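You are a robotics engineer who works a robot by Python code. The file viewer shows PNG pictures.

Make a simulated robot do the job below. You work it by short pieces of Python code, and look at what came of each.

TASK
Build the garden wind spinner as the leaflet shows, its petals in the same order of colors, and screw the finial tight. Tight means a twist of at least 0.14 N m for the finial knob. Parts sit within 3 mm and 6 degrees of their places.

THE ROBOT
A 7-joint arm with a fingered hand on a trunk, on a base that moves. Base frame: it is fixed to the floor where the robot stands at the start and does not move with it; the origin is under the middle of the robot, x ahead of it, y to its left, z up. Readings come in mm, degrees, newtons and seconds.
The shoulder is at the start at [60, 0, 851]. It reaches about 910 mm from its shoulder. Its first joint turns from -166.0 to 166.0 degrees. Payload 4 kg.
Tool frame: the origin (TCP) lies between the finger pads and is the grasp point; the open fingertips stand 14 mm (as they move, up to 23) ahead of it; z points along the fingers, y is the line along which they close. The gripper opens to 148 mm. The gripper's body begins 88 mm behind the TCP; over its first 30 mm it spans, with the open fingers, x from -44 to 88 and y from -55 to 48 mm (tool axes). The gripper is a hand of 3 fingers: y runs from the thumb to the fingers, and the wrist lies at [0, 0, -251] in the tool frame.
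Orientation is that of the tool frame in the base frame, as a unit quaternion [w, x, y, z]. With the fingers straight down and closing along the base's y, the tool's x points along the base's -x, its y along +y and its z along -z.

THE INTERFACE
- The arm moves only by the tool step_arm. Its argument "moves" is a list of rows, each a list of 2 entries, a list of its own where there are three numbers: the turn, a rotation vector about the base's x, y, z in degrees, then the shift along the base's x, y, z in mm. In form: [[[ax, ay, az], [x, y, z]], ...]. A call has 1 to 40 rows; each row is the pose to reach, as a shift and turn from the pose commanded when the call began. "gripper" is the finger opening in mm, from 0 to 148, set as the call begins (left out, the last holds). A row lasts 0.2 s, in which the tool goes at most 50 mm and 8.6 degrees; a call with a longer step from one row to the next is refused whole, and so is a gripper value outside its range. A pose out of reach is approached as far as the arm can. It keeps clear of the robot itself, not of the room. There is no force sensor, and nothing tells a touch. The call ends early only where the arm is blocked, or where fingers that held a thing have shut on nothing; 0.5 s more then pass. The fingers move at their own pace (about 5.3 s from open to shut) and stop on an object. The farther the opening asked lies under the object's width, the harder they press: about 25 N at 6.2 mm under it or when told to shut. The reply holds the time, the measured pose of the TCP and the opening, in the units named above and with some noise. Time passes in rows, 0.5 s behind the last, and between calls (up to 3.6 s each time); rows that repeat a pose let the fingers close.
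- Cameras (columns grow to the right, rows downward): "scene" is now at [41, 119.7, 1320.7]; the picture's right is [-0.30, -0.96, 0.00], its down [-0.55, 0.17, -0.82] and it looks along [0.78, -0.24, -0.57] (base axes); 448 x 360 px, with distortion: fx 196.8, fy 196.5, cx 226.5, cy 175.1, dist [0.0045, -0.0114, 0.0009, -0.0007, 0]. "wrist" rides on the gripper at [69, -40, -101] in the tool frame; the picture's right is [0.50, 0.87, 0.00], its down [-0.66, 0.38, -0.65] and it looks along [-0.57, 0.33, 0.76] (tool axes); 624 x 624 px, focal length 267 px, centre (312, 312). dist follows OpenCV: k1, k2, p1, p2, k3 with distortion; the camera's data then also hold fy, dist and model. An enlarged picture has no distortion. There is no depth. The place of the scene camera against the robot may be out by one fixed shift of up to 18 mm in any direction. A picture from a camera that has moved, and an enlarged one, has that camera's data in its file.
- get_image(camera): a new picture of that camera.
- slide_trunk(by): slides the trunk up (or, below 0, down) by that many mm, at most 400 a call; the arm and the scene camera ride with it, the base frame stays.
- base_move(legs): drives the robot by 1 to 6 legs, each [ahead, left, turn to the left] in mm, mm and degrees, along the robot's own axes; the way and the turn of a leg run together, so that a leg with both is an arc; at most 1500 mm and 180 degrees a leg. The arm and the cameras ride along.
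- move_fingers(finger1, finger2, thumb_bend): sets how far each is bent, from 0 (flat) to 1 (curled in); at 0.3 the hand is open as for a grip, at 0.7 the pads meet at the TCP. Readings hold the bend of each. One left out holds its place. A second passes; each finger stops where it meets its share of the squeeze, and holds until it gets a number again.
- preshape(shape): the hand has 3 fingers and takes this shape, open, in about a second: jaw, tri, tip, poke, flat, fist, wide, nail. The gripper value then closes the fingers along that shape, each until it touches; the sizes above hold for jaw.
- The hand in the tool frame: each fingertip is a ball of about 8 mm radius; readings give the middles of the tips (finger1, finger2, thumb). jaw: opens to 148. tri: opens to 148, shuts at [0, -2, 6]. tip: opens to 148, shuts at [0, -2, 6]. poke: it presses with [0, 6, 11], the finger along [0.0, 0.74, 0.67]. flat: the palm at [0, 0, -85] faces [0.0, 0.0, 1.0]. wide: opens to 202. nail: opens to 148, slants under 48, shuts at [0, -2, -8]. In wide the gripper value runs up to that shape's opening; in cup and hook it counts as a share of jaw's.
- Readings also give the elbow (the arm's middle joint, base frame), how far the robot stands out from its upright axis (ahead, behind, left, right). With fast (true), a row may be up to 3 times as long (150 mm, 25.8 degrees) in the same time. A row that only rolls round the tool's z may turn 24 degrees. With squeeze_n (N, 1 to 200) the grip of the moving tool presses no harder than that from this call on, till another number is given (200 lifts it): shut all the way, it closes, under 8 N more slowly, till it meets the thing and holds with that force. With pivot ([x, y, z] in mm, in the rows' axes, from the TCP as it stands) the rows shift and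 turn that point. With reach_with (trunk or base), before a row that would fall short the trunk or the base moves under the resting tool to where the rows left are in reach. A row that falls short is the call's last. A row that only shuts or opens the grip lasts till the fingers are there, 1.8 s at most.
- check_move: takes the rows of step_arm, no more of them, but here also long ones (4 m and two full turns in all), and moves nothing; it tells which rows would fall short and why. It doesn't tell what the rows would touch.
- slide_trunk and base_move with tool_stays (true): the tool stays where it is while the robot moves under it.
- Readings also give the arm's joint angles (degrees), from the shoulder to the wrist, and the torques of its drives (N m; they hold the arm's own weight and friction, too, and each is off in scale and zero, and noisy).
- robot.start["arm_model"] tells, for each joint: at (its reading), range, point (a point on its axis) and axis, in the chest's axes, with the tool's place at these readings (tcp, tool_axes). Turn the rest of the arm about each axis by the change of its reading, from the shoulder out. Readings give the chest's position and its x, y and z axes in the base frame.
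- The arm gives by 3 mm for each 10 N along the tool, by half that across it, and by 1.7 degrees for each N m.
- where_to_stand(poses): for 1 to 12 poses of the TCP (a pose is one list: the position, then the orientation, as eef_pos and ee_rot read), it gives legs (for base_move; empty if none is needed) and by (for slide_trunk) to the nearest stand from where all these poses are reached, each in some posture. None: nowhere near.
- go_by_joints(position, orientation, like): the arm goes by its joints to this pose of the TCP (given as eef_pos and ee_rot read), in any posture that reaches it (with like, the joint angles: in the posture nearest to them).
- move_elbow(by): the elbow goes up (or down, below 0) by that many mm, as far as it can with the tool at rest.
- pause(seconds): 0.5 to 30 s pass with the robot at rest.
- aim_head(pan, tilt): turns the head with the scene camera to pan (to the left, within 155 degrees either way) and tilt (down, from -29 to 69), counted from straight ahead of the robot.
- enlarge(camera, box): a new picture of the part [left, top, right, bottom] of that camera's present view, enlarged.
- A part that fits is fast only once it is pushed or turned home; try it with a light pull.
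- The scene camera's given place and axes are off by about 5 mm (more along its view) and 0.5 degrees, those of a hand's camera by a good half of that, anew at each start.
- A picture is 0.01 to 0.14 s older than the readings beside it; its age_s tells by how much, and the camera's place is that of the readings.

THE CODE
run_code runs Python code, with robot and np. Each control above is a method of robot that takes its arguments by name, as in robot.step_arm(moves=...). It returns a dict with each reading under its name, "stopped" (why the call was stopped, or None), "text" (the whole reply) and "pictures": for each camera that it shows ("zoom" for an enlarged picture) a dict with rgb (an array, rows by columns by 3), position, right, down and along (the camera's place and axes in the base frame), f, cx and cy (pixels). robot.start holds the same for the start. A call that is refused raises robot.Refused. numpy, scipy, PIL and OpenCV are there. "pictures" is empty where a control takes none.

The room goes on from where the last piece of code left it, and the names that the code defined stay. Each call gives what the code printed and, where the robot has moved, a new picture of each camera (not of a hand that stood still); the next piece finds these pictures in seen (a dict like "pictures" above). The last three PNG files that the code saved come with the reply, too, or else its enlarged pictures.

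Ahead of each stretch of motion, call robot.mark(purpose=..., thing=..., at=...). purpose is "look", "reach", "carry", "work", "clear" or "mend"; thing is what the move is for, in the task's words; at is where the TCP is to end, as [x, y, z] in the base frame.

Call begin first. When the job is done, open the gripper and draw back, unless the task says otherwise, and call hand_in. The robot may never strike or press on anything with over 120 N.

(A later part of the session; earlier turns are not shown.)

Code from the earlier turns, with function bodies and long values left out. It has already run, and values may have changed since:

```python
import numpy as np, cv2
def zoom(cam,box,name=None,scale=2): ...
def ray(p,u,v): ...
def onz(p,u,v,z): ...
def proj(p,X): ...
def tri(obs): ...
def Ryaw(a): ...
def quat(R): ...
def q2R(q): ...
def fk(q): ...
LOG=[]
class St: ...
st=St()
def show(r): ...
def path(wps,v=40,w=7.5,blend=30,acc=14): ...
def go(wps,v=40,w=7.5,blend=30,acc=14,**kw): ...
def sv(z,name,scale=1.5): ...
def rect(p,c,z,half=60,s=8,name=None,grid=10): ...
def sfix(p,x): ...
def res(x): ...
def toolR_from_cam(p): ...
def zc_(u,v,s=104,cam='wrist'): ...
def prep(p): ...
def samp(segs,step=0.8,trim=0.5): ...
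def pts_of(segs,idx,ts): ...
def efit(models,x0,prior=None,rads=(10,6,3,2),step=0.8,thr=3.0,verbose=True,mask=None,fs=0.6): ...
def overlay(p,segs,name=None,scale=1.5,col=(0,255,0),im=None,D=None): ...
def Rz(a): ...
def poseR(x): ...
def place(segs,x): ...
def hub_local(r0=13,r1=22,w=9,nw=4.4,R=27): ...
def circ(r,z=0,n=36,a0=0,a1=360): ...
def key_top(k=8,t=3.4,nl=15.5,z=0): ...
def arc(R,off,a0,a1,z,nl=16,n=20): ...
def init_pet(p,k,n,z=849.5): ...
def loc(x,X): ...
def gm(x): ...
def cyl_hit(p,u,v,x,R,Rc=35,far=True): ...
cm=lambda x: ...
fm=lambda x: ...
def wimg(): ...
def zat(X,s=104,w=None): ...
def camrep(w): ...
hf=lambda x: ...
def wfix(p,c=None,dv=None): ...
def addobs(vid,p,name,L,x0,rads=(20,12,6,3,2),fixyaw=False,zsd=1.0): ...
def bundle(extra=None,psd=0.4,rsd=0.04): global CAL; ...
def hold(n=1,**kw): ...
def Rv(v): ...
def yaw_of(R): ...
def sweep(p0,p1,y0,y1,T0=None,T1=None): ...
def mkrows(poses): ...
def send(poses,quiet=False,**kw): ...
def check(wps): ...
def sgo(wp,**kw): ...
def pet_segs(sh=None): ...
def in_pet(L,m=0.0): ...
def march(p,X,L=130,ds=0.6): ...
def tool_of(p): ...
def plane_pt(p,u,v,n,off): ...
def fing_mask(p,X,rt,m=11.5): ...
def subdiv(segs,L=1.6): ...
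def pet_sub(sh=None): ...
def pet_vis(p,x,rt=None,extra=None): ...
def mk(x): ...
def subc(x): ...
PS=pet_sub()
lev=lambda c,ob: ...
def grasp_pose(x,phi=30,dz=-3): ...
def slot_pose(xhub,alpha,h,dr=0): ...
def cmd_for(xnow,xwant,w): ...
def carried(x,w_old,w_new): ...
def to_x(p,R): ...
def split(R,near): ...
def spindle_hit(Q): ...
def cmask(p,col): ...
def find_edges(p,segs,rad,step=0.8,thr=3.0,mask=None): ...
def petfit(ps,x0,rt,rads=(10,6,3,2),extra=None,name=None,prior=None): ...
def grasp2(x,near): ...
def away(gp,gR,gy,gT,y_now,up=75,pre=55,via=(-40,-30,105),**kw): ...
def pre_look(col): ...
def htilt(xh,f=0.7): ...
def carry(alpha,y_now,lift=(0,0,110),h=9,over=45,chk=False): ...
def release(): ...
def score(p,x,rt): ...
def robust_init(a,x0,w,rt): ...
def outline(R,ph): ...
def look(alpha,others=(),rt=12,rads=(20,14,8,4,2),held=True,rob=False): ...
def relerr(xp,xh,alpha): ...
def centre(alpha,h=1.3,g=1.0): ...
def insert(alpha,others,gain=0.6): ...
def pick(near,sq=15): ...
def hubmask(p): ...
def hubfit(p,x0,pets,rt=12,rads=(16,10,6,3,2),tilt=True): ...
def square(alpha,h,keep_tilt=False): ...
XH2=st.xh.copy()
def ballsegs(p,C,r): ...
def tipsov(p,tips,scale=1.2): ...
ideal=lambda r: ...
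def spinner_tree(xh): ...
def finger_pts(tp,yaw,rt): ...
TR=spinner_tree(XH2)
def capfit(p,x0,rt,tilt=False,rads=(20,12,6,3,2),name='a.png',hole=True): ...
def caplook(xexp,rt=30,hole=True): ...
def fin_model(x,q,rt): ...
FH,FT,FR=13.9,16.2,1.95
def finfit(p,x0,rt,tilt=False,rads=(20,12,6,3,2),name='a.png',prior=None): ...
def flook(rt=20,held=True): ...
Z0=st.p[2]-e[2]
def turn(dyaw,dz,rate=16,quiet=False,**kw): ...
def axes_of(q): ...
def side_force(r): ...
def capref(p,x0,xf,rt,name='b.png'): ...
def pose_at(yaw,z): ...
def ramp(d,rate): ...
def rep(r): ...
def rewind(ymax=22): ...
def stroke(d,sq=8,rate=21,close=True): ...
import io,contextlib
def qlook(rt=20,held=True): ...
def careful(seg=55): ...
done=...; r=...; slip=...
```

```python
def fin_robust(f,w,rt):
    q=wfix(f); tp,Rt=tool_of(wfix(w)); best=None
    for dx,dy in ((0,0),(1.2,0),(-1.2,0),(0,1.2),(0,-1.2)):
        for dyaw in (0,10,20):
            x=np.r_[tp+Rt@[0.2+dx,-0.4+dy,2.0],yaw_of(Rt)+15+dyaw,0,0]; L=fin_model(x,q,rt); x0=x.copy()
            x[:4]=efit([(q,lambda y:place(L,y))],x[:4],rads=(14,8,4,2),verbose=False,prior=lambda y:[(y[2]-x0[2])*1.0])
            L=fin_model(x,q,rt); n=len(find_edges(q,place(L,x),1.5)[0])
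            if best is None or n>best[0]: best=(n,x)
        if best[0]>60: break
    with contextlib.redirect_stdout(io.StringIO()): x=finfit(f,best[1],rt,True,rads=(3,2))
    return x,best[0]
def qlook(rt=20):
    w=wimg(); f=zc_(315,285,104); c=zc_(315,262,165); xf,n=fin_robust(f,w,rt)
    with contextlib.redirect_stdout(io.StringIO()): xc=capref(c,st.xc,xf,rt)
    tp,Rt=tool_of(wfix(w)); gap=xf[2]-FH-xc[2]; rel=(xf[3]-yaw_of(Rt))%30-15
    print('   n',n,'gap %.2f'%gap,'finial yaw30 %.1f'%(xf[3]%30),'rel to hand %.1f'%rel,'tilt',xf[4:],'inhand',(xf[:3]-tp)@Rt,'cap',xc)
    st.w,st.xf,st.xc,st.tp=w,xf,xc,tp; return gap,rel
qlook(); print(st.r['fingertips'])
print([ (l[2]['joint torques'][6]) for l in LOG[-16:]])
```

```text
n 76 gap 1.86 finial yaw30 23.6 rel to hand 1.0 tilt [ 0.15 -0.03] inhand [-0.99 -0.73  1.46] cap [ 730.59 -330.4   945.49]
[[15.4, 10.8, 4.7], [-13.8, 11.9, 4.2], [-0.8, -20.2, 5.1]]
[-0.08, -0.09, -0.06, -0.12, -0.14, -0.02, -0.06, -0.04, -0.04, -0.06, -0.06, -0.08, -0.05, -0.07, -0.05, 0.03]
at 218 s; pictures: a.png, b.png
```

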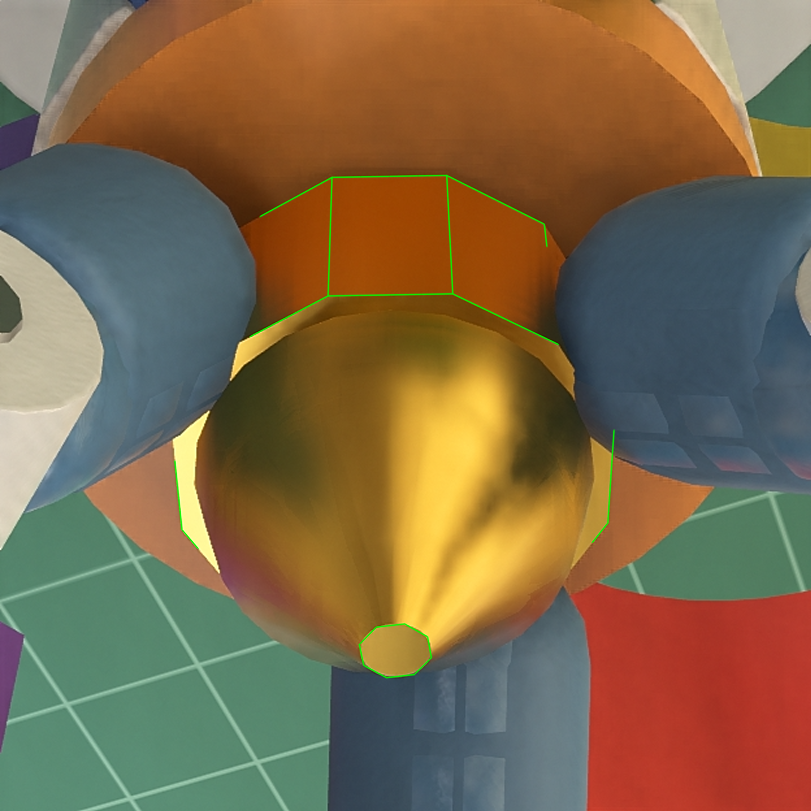

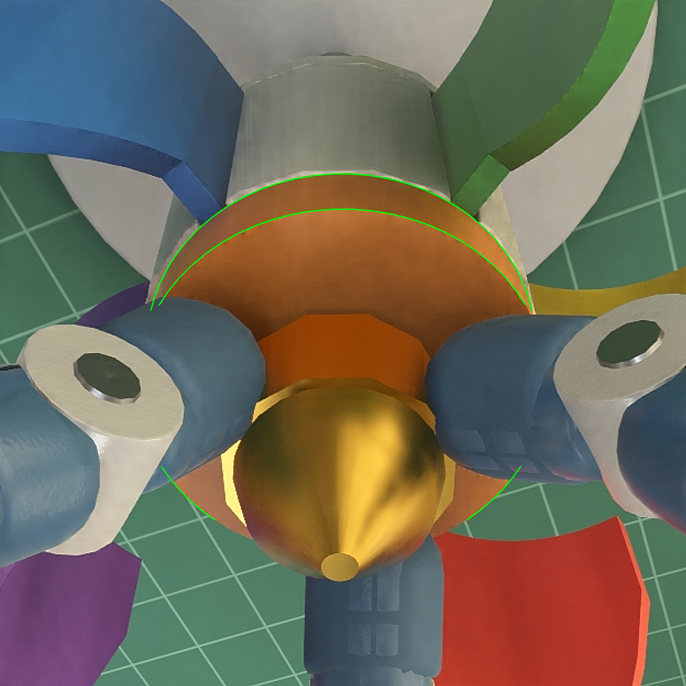

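```python
st.ax=st.ax-side_force(st.r)*0.12
zf=st.p[2]+0.2
def petal_ang():
    w=st.w; q=wfix(w); out=[]
    for col,al in (('green',34),('blue',106),('yellow',-38),('red',-110),('purple',178)):
        q['cm']=cmask(q,col); xh=np.r_[st.xc[:2]-[0.4,0.1],st.xc[2]-10,st.ha,0,0]; x0=slot_pose(xh,al,-39.6)
        lean=Rz(x0[3])@np.array([-1.1,1.2,0]); x0[4:]=lean[:2]; v=pet_vis(q,x0,21)&(PS.mean(1)[:,0]>20)
        if v.sum()<40: continue
        f=lambda y:(place(PS[v],x0)-xh[:3])@Rz(y[0]).T+xh[:3]
        out.append(st.ha+efit([(q,f)],[0.],rads=(10,6,3,2),verbose=False)[0])
    st.ha=float(np.median(out)); print('   rotor angle',np.array(out))
st.ha=177.; petal_ang()
def tighten(d,**kw):
    n=max(int(np.ceil(d/5)),1)
    r=send(([pose_at(st.yaw,zf)]*3 if kw else [])+[pose_at(st.yaw-d*(i+1)/n,zf) for i in range(n)],quiet=True,**kw); st.yaw-=d; rep(r); print('  ',r['fingertips']); qlook(); petal_ang(); return r
r=tighten(6,gripper=15,squeeze_n=25)
```

```text
rotor angle [175.84 176.02 176.86 176.33 176.15]
yaw cmd -148.5 meas -148.31 z 961.6 cmd [ 731.39 -331.87  962.01] tau [-0.1, -18.0, -6.22, -4.36, -0.1, 1.03, 0.15] q7 -9.9 open 26.5 F [-2.38  3.36]
   [[14.1, 9.5, 4.3], [-13.3, 10.5, 3.5], [-0.1, -18.9, 3.9]]
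   n 77 gap 1.93 finial yaw30 17.5 rel to hand 0.8 tilt [ 0.18 -0.05] inhand [-0.8  -1.19  0.54] cap [ 732.3  -330.13  945.05]
   rotor angle [175.7  175.97 176.87 176.29 176.11]
at 220 s; pictures: scene, wrist, a.png, b.png
```

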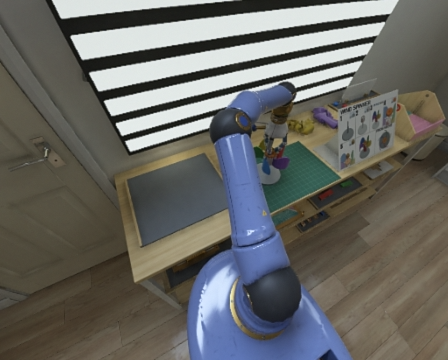

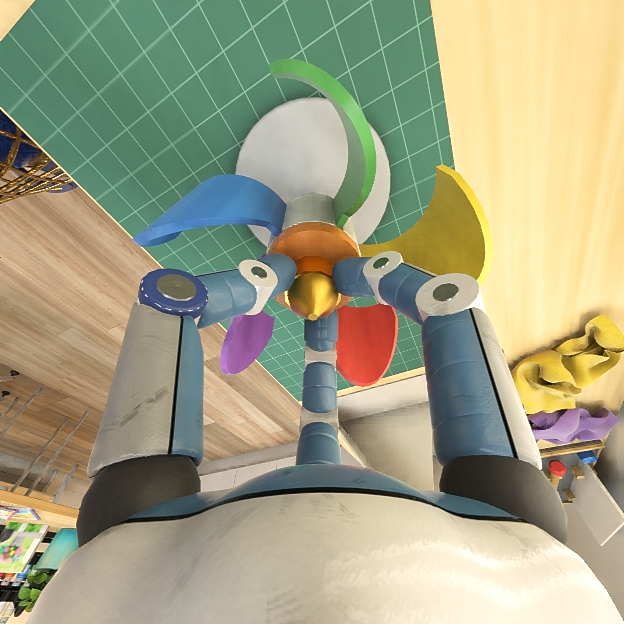

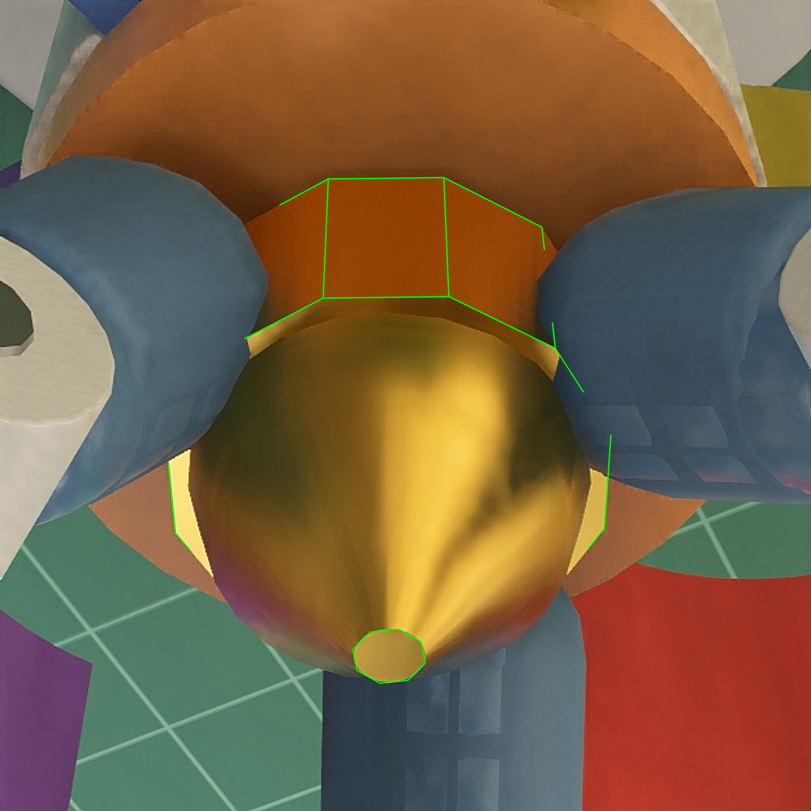

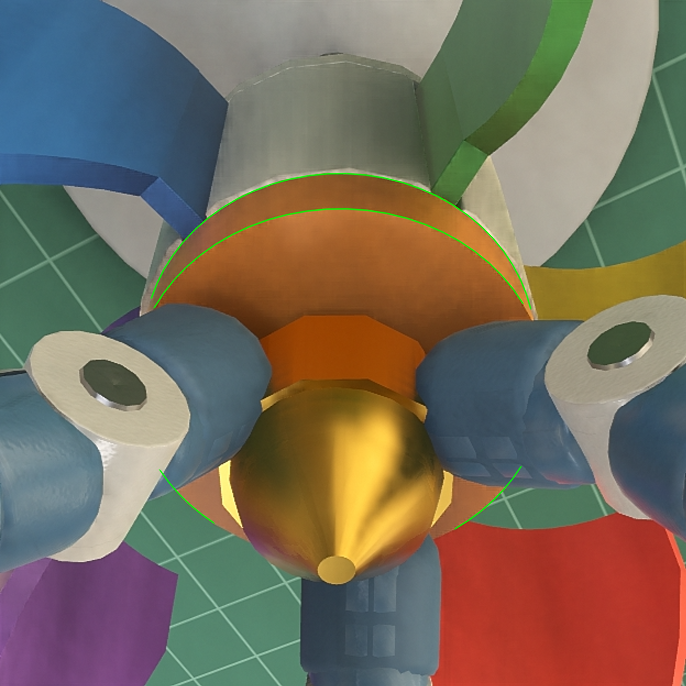

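```python
base7=np.array([l[2]['joint torques'][6] for l in LOG[:-2]]); print('unloaded',base7.mean(),base7.std(),len(base7))
T=[robot.pause(seconds=0.5)['joint torques'][6] for i in range(4)]; print(T,np.mean(T)-base7.mean())
qlook()
```

```text
unloaded -0.0702439024390244 0.026085020921561224 82
[0.09, 0.09, 0.08, 0.1] 0.1602439024390244
   n 76 gap 1.94 finial yaw30 16.5 rel to hand -0.3 tilt [ 0.2  -0.07] inhand [-0.84 -1.3   0.59] cap [ 732.24 -330.19  945.  ]
at 222 s; pictures: scene, wrist, a.png, b.png
```

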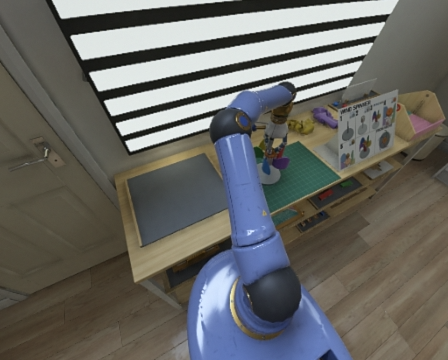

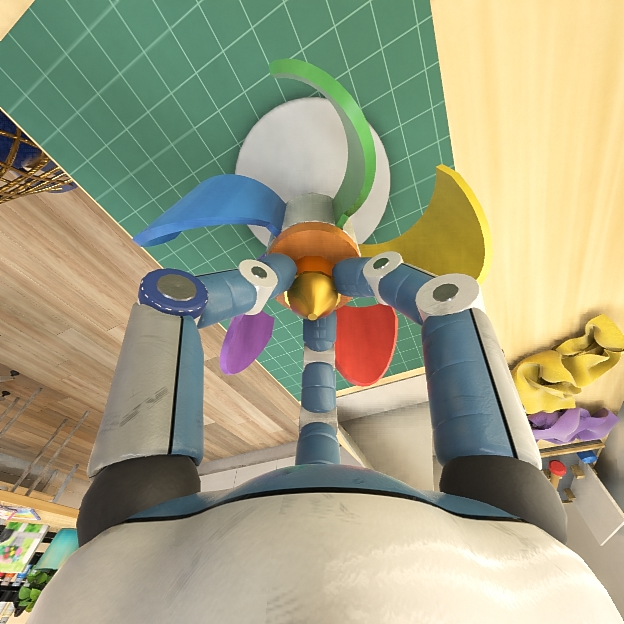

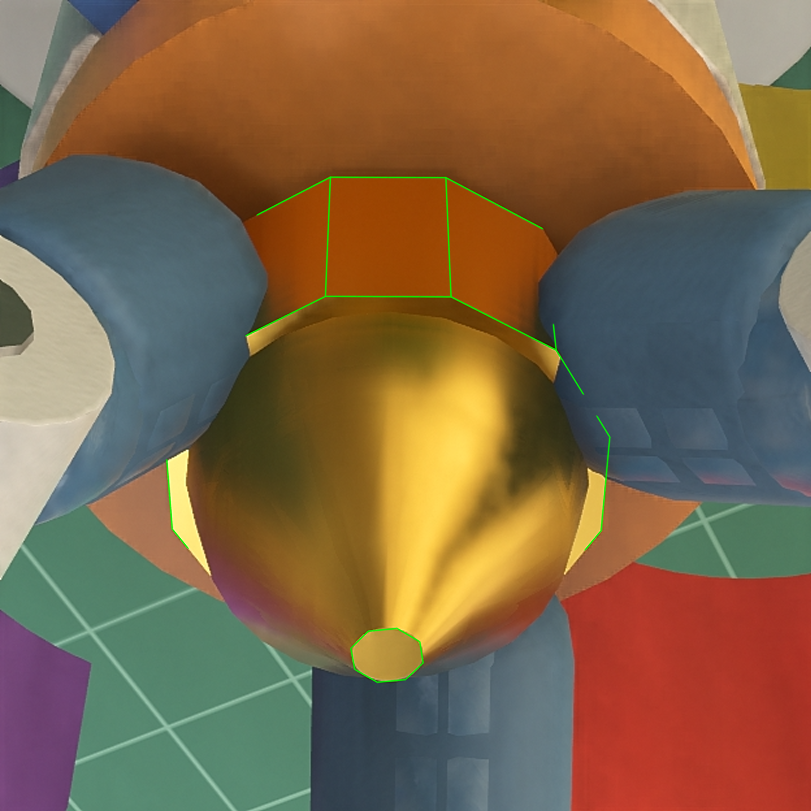

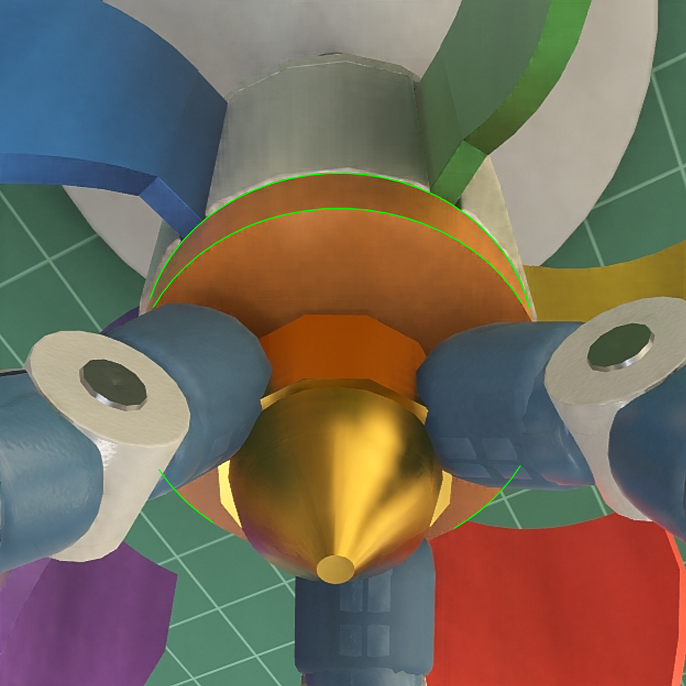

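```python
st.ax=st.ax-np.array([-2.4,3.4,0])*0.12
r=tighten(10)
```

```text
yaw cmd -158.5 meas -158.10 z 961.1 cmd [ 731.62 -332.25  962.01] tau [0.04, -18.56, -6.14, -4.6, 0.01, 0.77, 0.14] q7 -0.5 open 26.5 F [-1.56  2.61]
   [[13.3, 8.9, 3.2], [-13.8, 10.4, 3.0], [0.0, -18.5, 5.1]]
   n 78 gap 1.76 finial yaw30 7.5 rel to hand 0.6 tilt [ 0.07 -0.11] inhand [-0.86 -1.76  0.75] cap [ 731.65 -331.22  945.03]
   rotor angle [175.81 175.99 175.95 176.44 176.26]
at 223 s; pictures: scene, wrist, a.png, b.png
```

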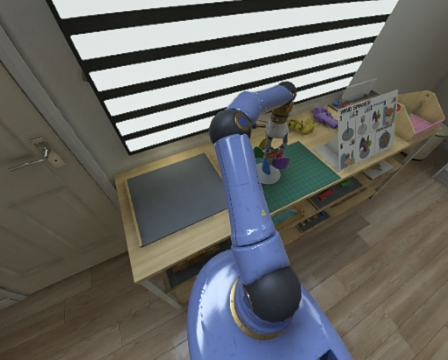

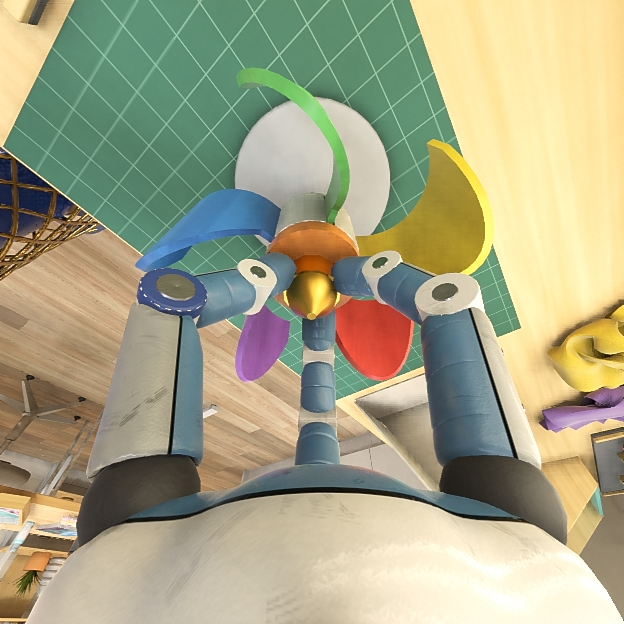

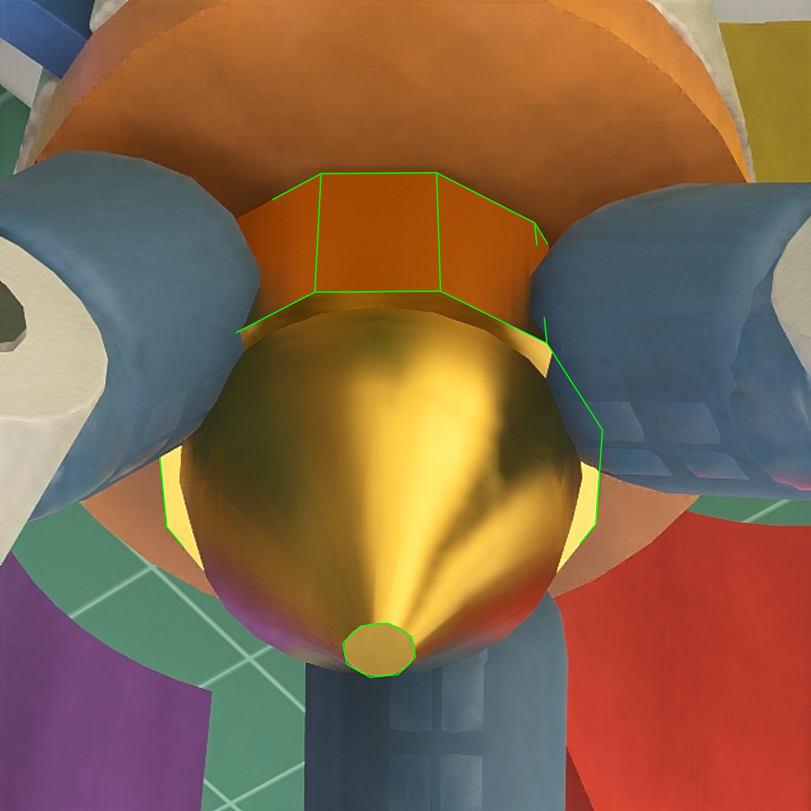

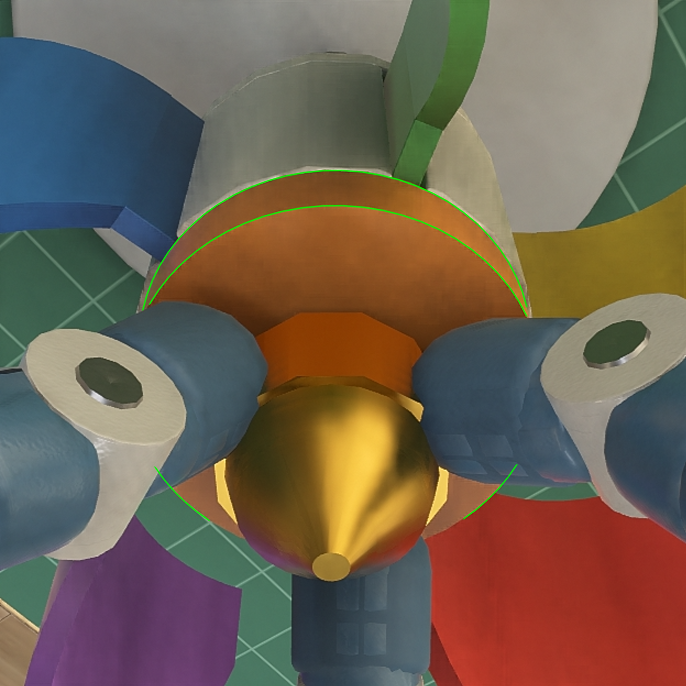

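```python
st.ax=st.ax-np.array([-1.5,2.6,0])*0.12
r=tighten(5)
T=[r['joint torques'][6]]+[robot.pause(seconds=0.5)['joint torques'][6] for i in range(2)]; print(T,np.mean(T)-base7.mean())
qlook(); petal_ang()
```

```text
yaw cmd -163.5 meas -163.21 z 961.1 cmd [ 731.78 -332.54  962.01] tau [-1.25, -18.82, -5.76, -5.83, 0.69, 0.76, 0.21] q7 3.8 open 26.5 F [0.98 3.53]
   [[13.3, 8.9, 3.2], [-12.7, 9.4, 4.4], [0.2, -20.2, 4.9]]
   n 76 gap 1.93 finial yaw30 3.7 rel to hand 1.8 tilt [ 0.15 -0.09] inhand [-0.89 -1.85  0.76] cap [ 731.28 -330.67  945.74]
   rotor angle [175.82 176.07 175.78 176.46 176.25]
[0.21, 0.21, 0.23] 0.28691056910569107
   n 80 gap 1.89 finial yaw30 4.1 rel to hand 2.1 tilt [ 0.12 -0.08] inhand [-0.85 -1.94  0.73] cap [ 731.33 -330.6   945.71]
   rotor angle [175.87 176.15 175.86 176.53 176.34]
at 224 s; pictures: scene, wrist, a.png, b.png
```

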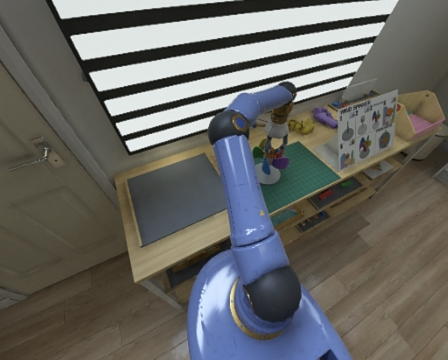

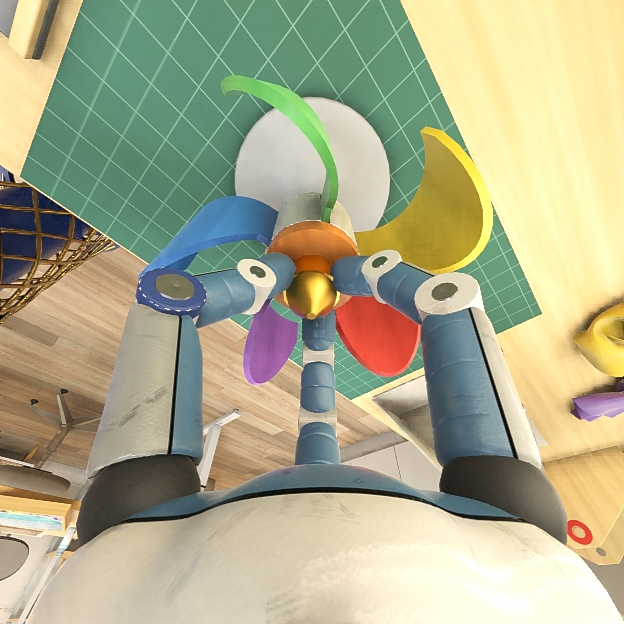

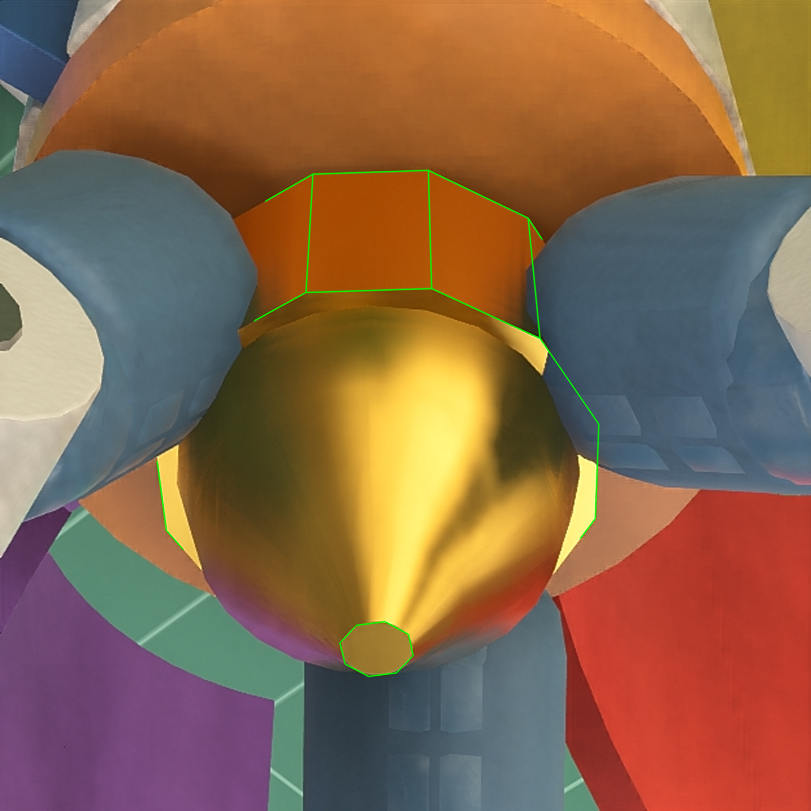

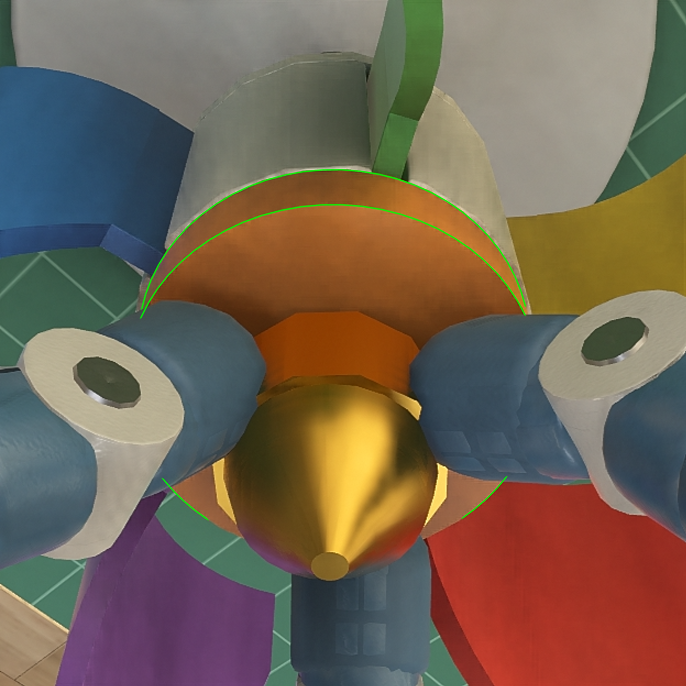

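```python
robot.mark(purpose='clear',thing='finial',at=[620,-330,1080])
R=st.R.copy(); p=st.p.copy()
r=send([(p+[0,0,0.3],R),(p+[0,0,0.8],R),(p+[0,0,1.5],R)],gripper=40); qlook(28)
r=sgo([(p+[0,0,85],R),(np.array([620,-330,1080.]),R)],v=30,acc=10)
wE=wimg(); zE=zat([730.7,-330.3,935],230,wE); sv(zE,'a.png')
zoom('scene',[230,127,305,187],'b.png',2.5); zoom('scene',[320,92,415,180],'c.png',2.2)
```

```text
t 225.8 stopped None pos [730.5, -331.2, 963.6] rot [-163.68    0.15    0.21] open 39.2 
  q [5.3, 58.8, -66.6, 74.3, 52.9, 79.4, 4.2] tau [0.4, -18.58, -6.18, -5.18, 0.04, 0.18, -0.04] 
  tips [[24.7, 14.4, 5.9], [-23.5, 14.6, 6.3], [-0.3, -27.8, 6.2]] base [241.0, 17.4, -0.3] chest [238.8, 20.3, 1090.6] cmd [ 731.78 -332.54  963.51]
   n 144 gap 1.67 finial yaw30 3.8 rel to hand 2.4 tilt [ 0.37 -0.16] inhand [-1.28 -0.36  2.47] cap [ 731.44 -329.81  944.49]
every row is in reach
t 228.2 stopped None pos [618.9, -329.3, 1080.5] rot [-163.56   -0.1     0.13] open 39.2 
  q [-0.1, 42.1, -77.9, 86.7, 41.2, 84.5, -5.1] tau [0.0, -12.58, -5.17, -6.39, 0.04, 0.17, -0.02] 
  tips [[24.7, 14.4, 5.9], [-23.5, 14.6, 6.3], [-0.3, -28.0, 6.0]] base [241.0, 17.4, -0.3] chest [238.7, 20.2, 1090.7] cmd [ 620. -330. 1080.]
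at 228 s; pictures: scene, wrist, a.png, b.png, c.png
```

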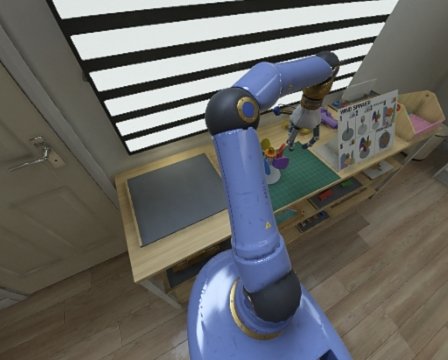

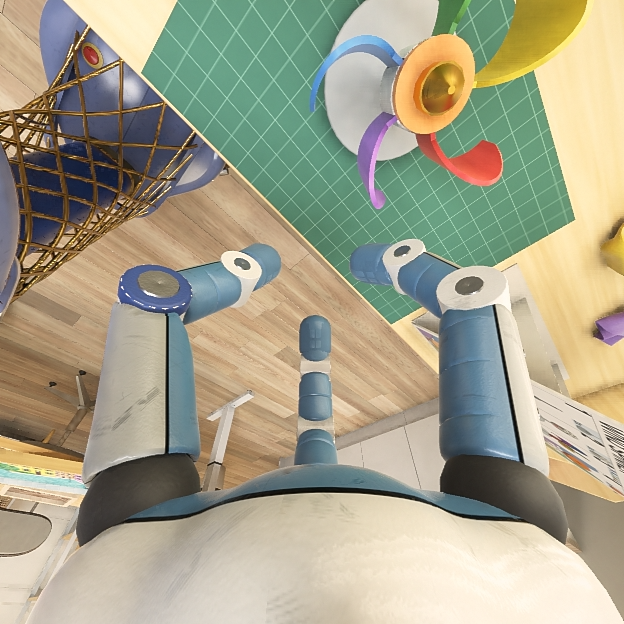

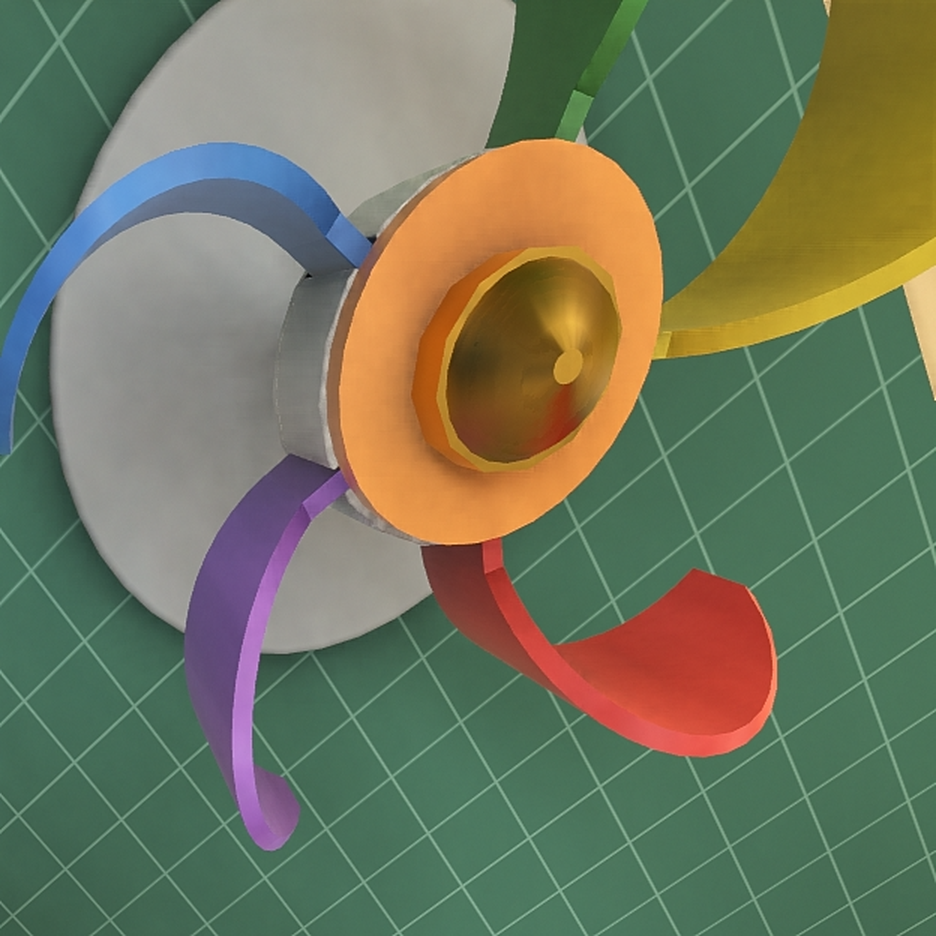

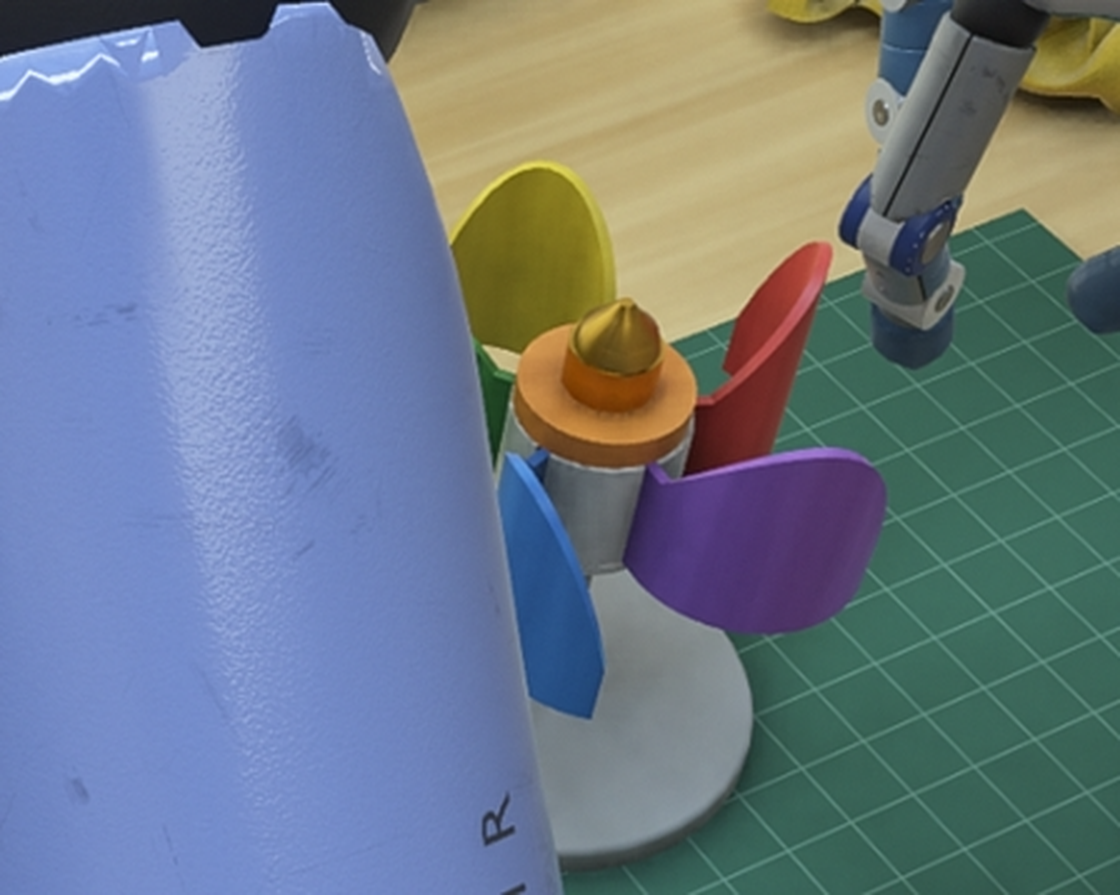

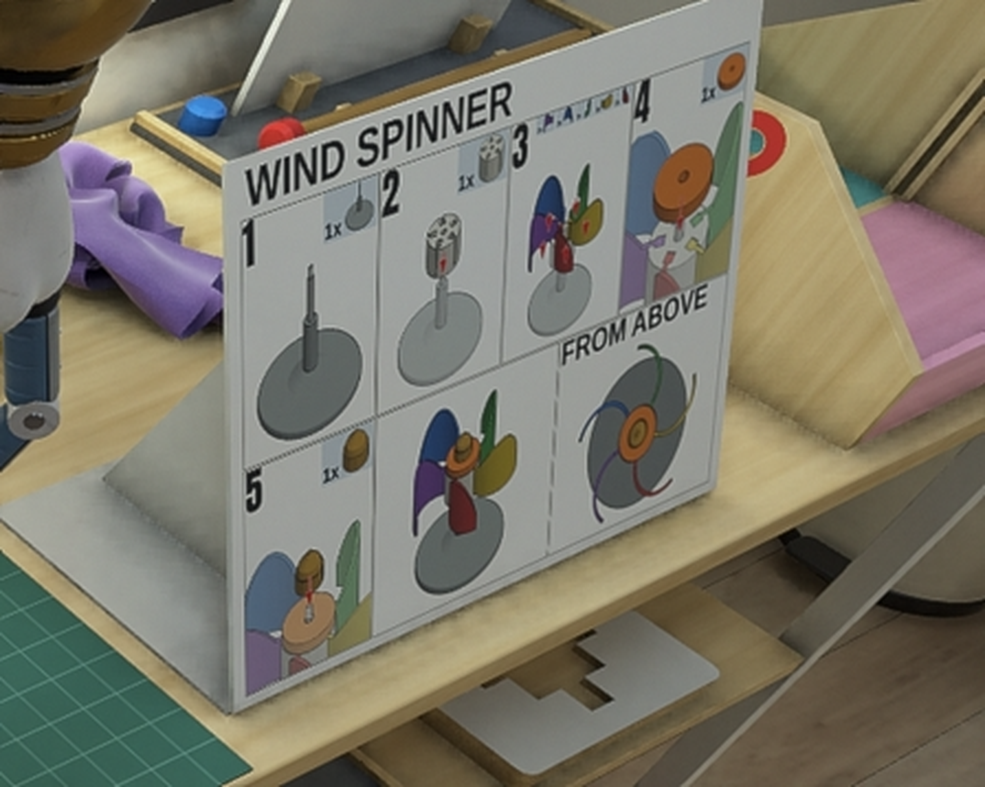

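Request:
hand_in()

```text
Handed in.
```

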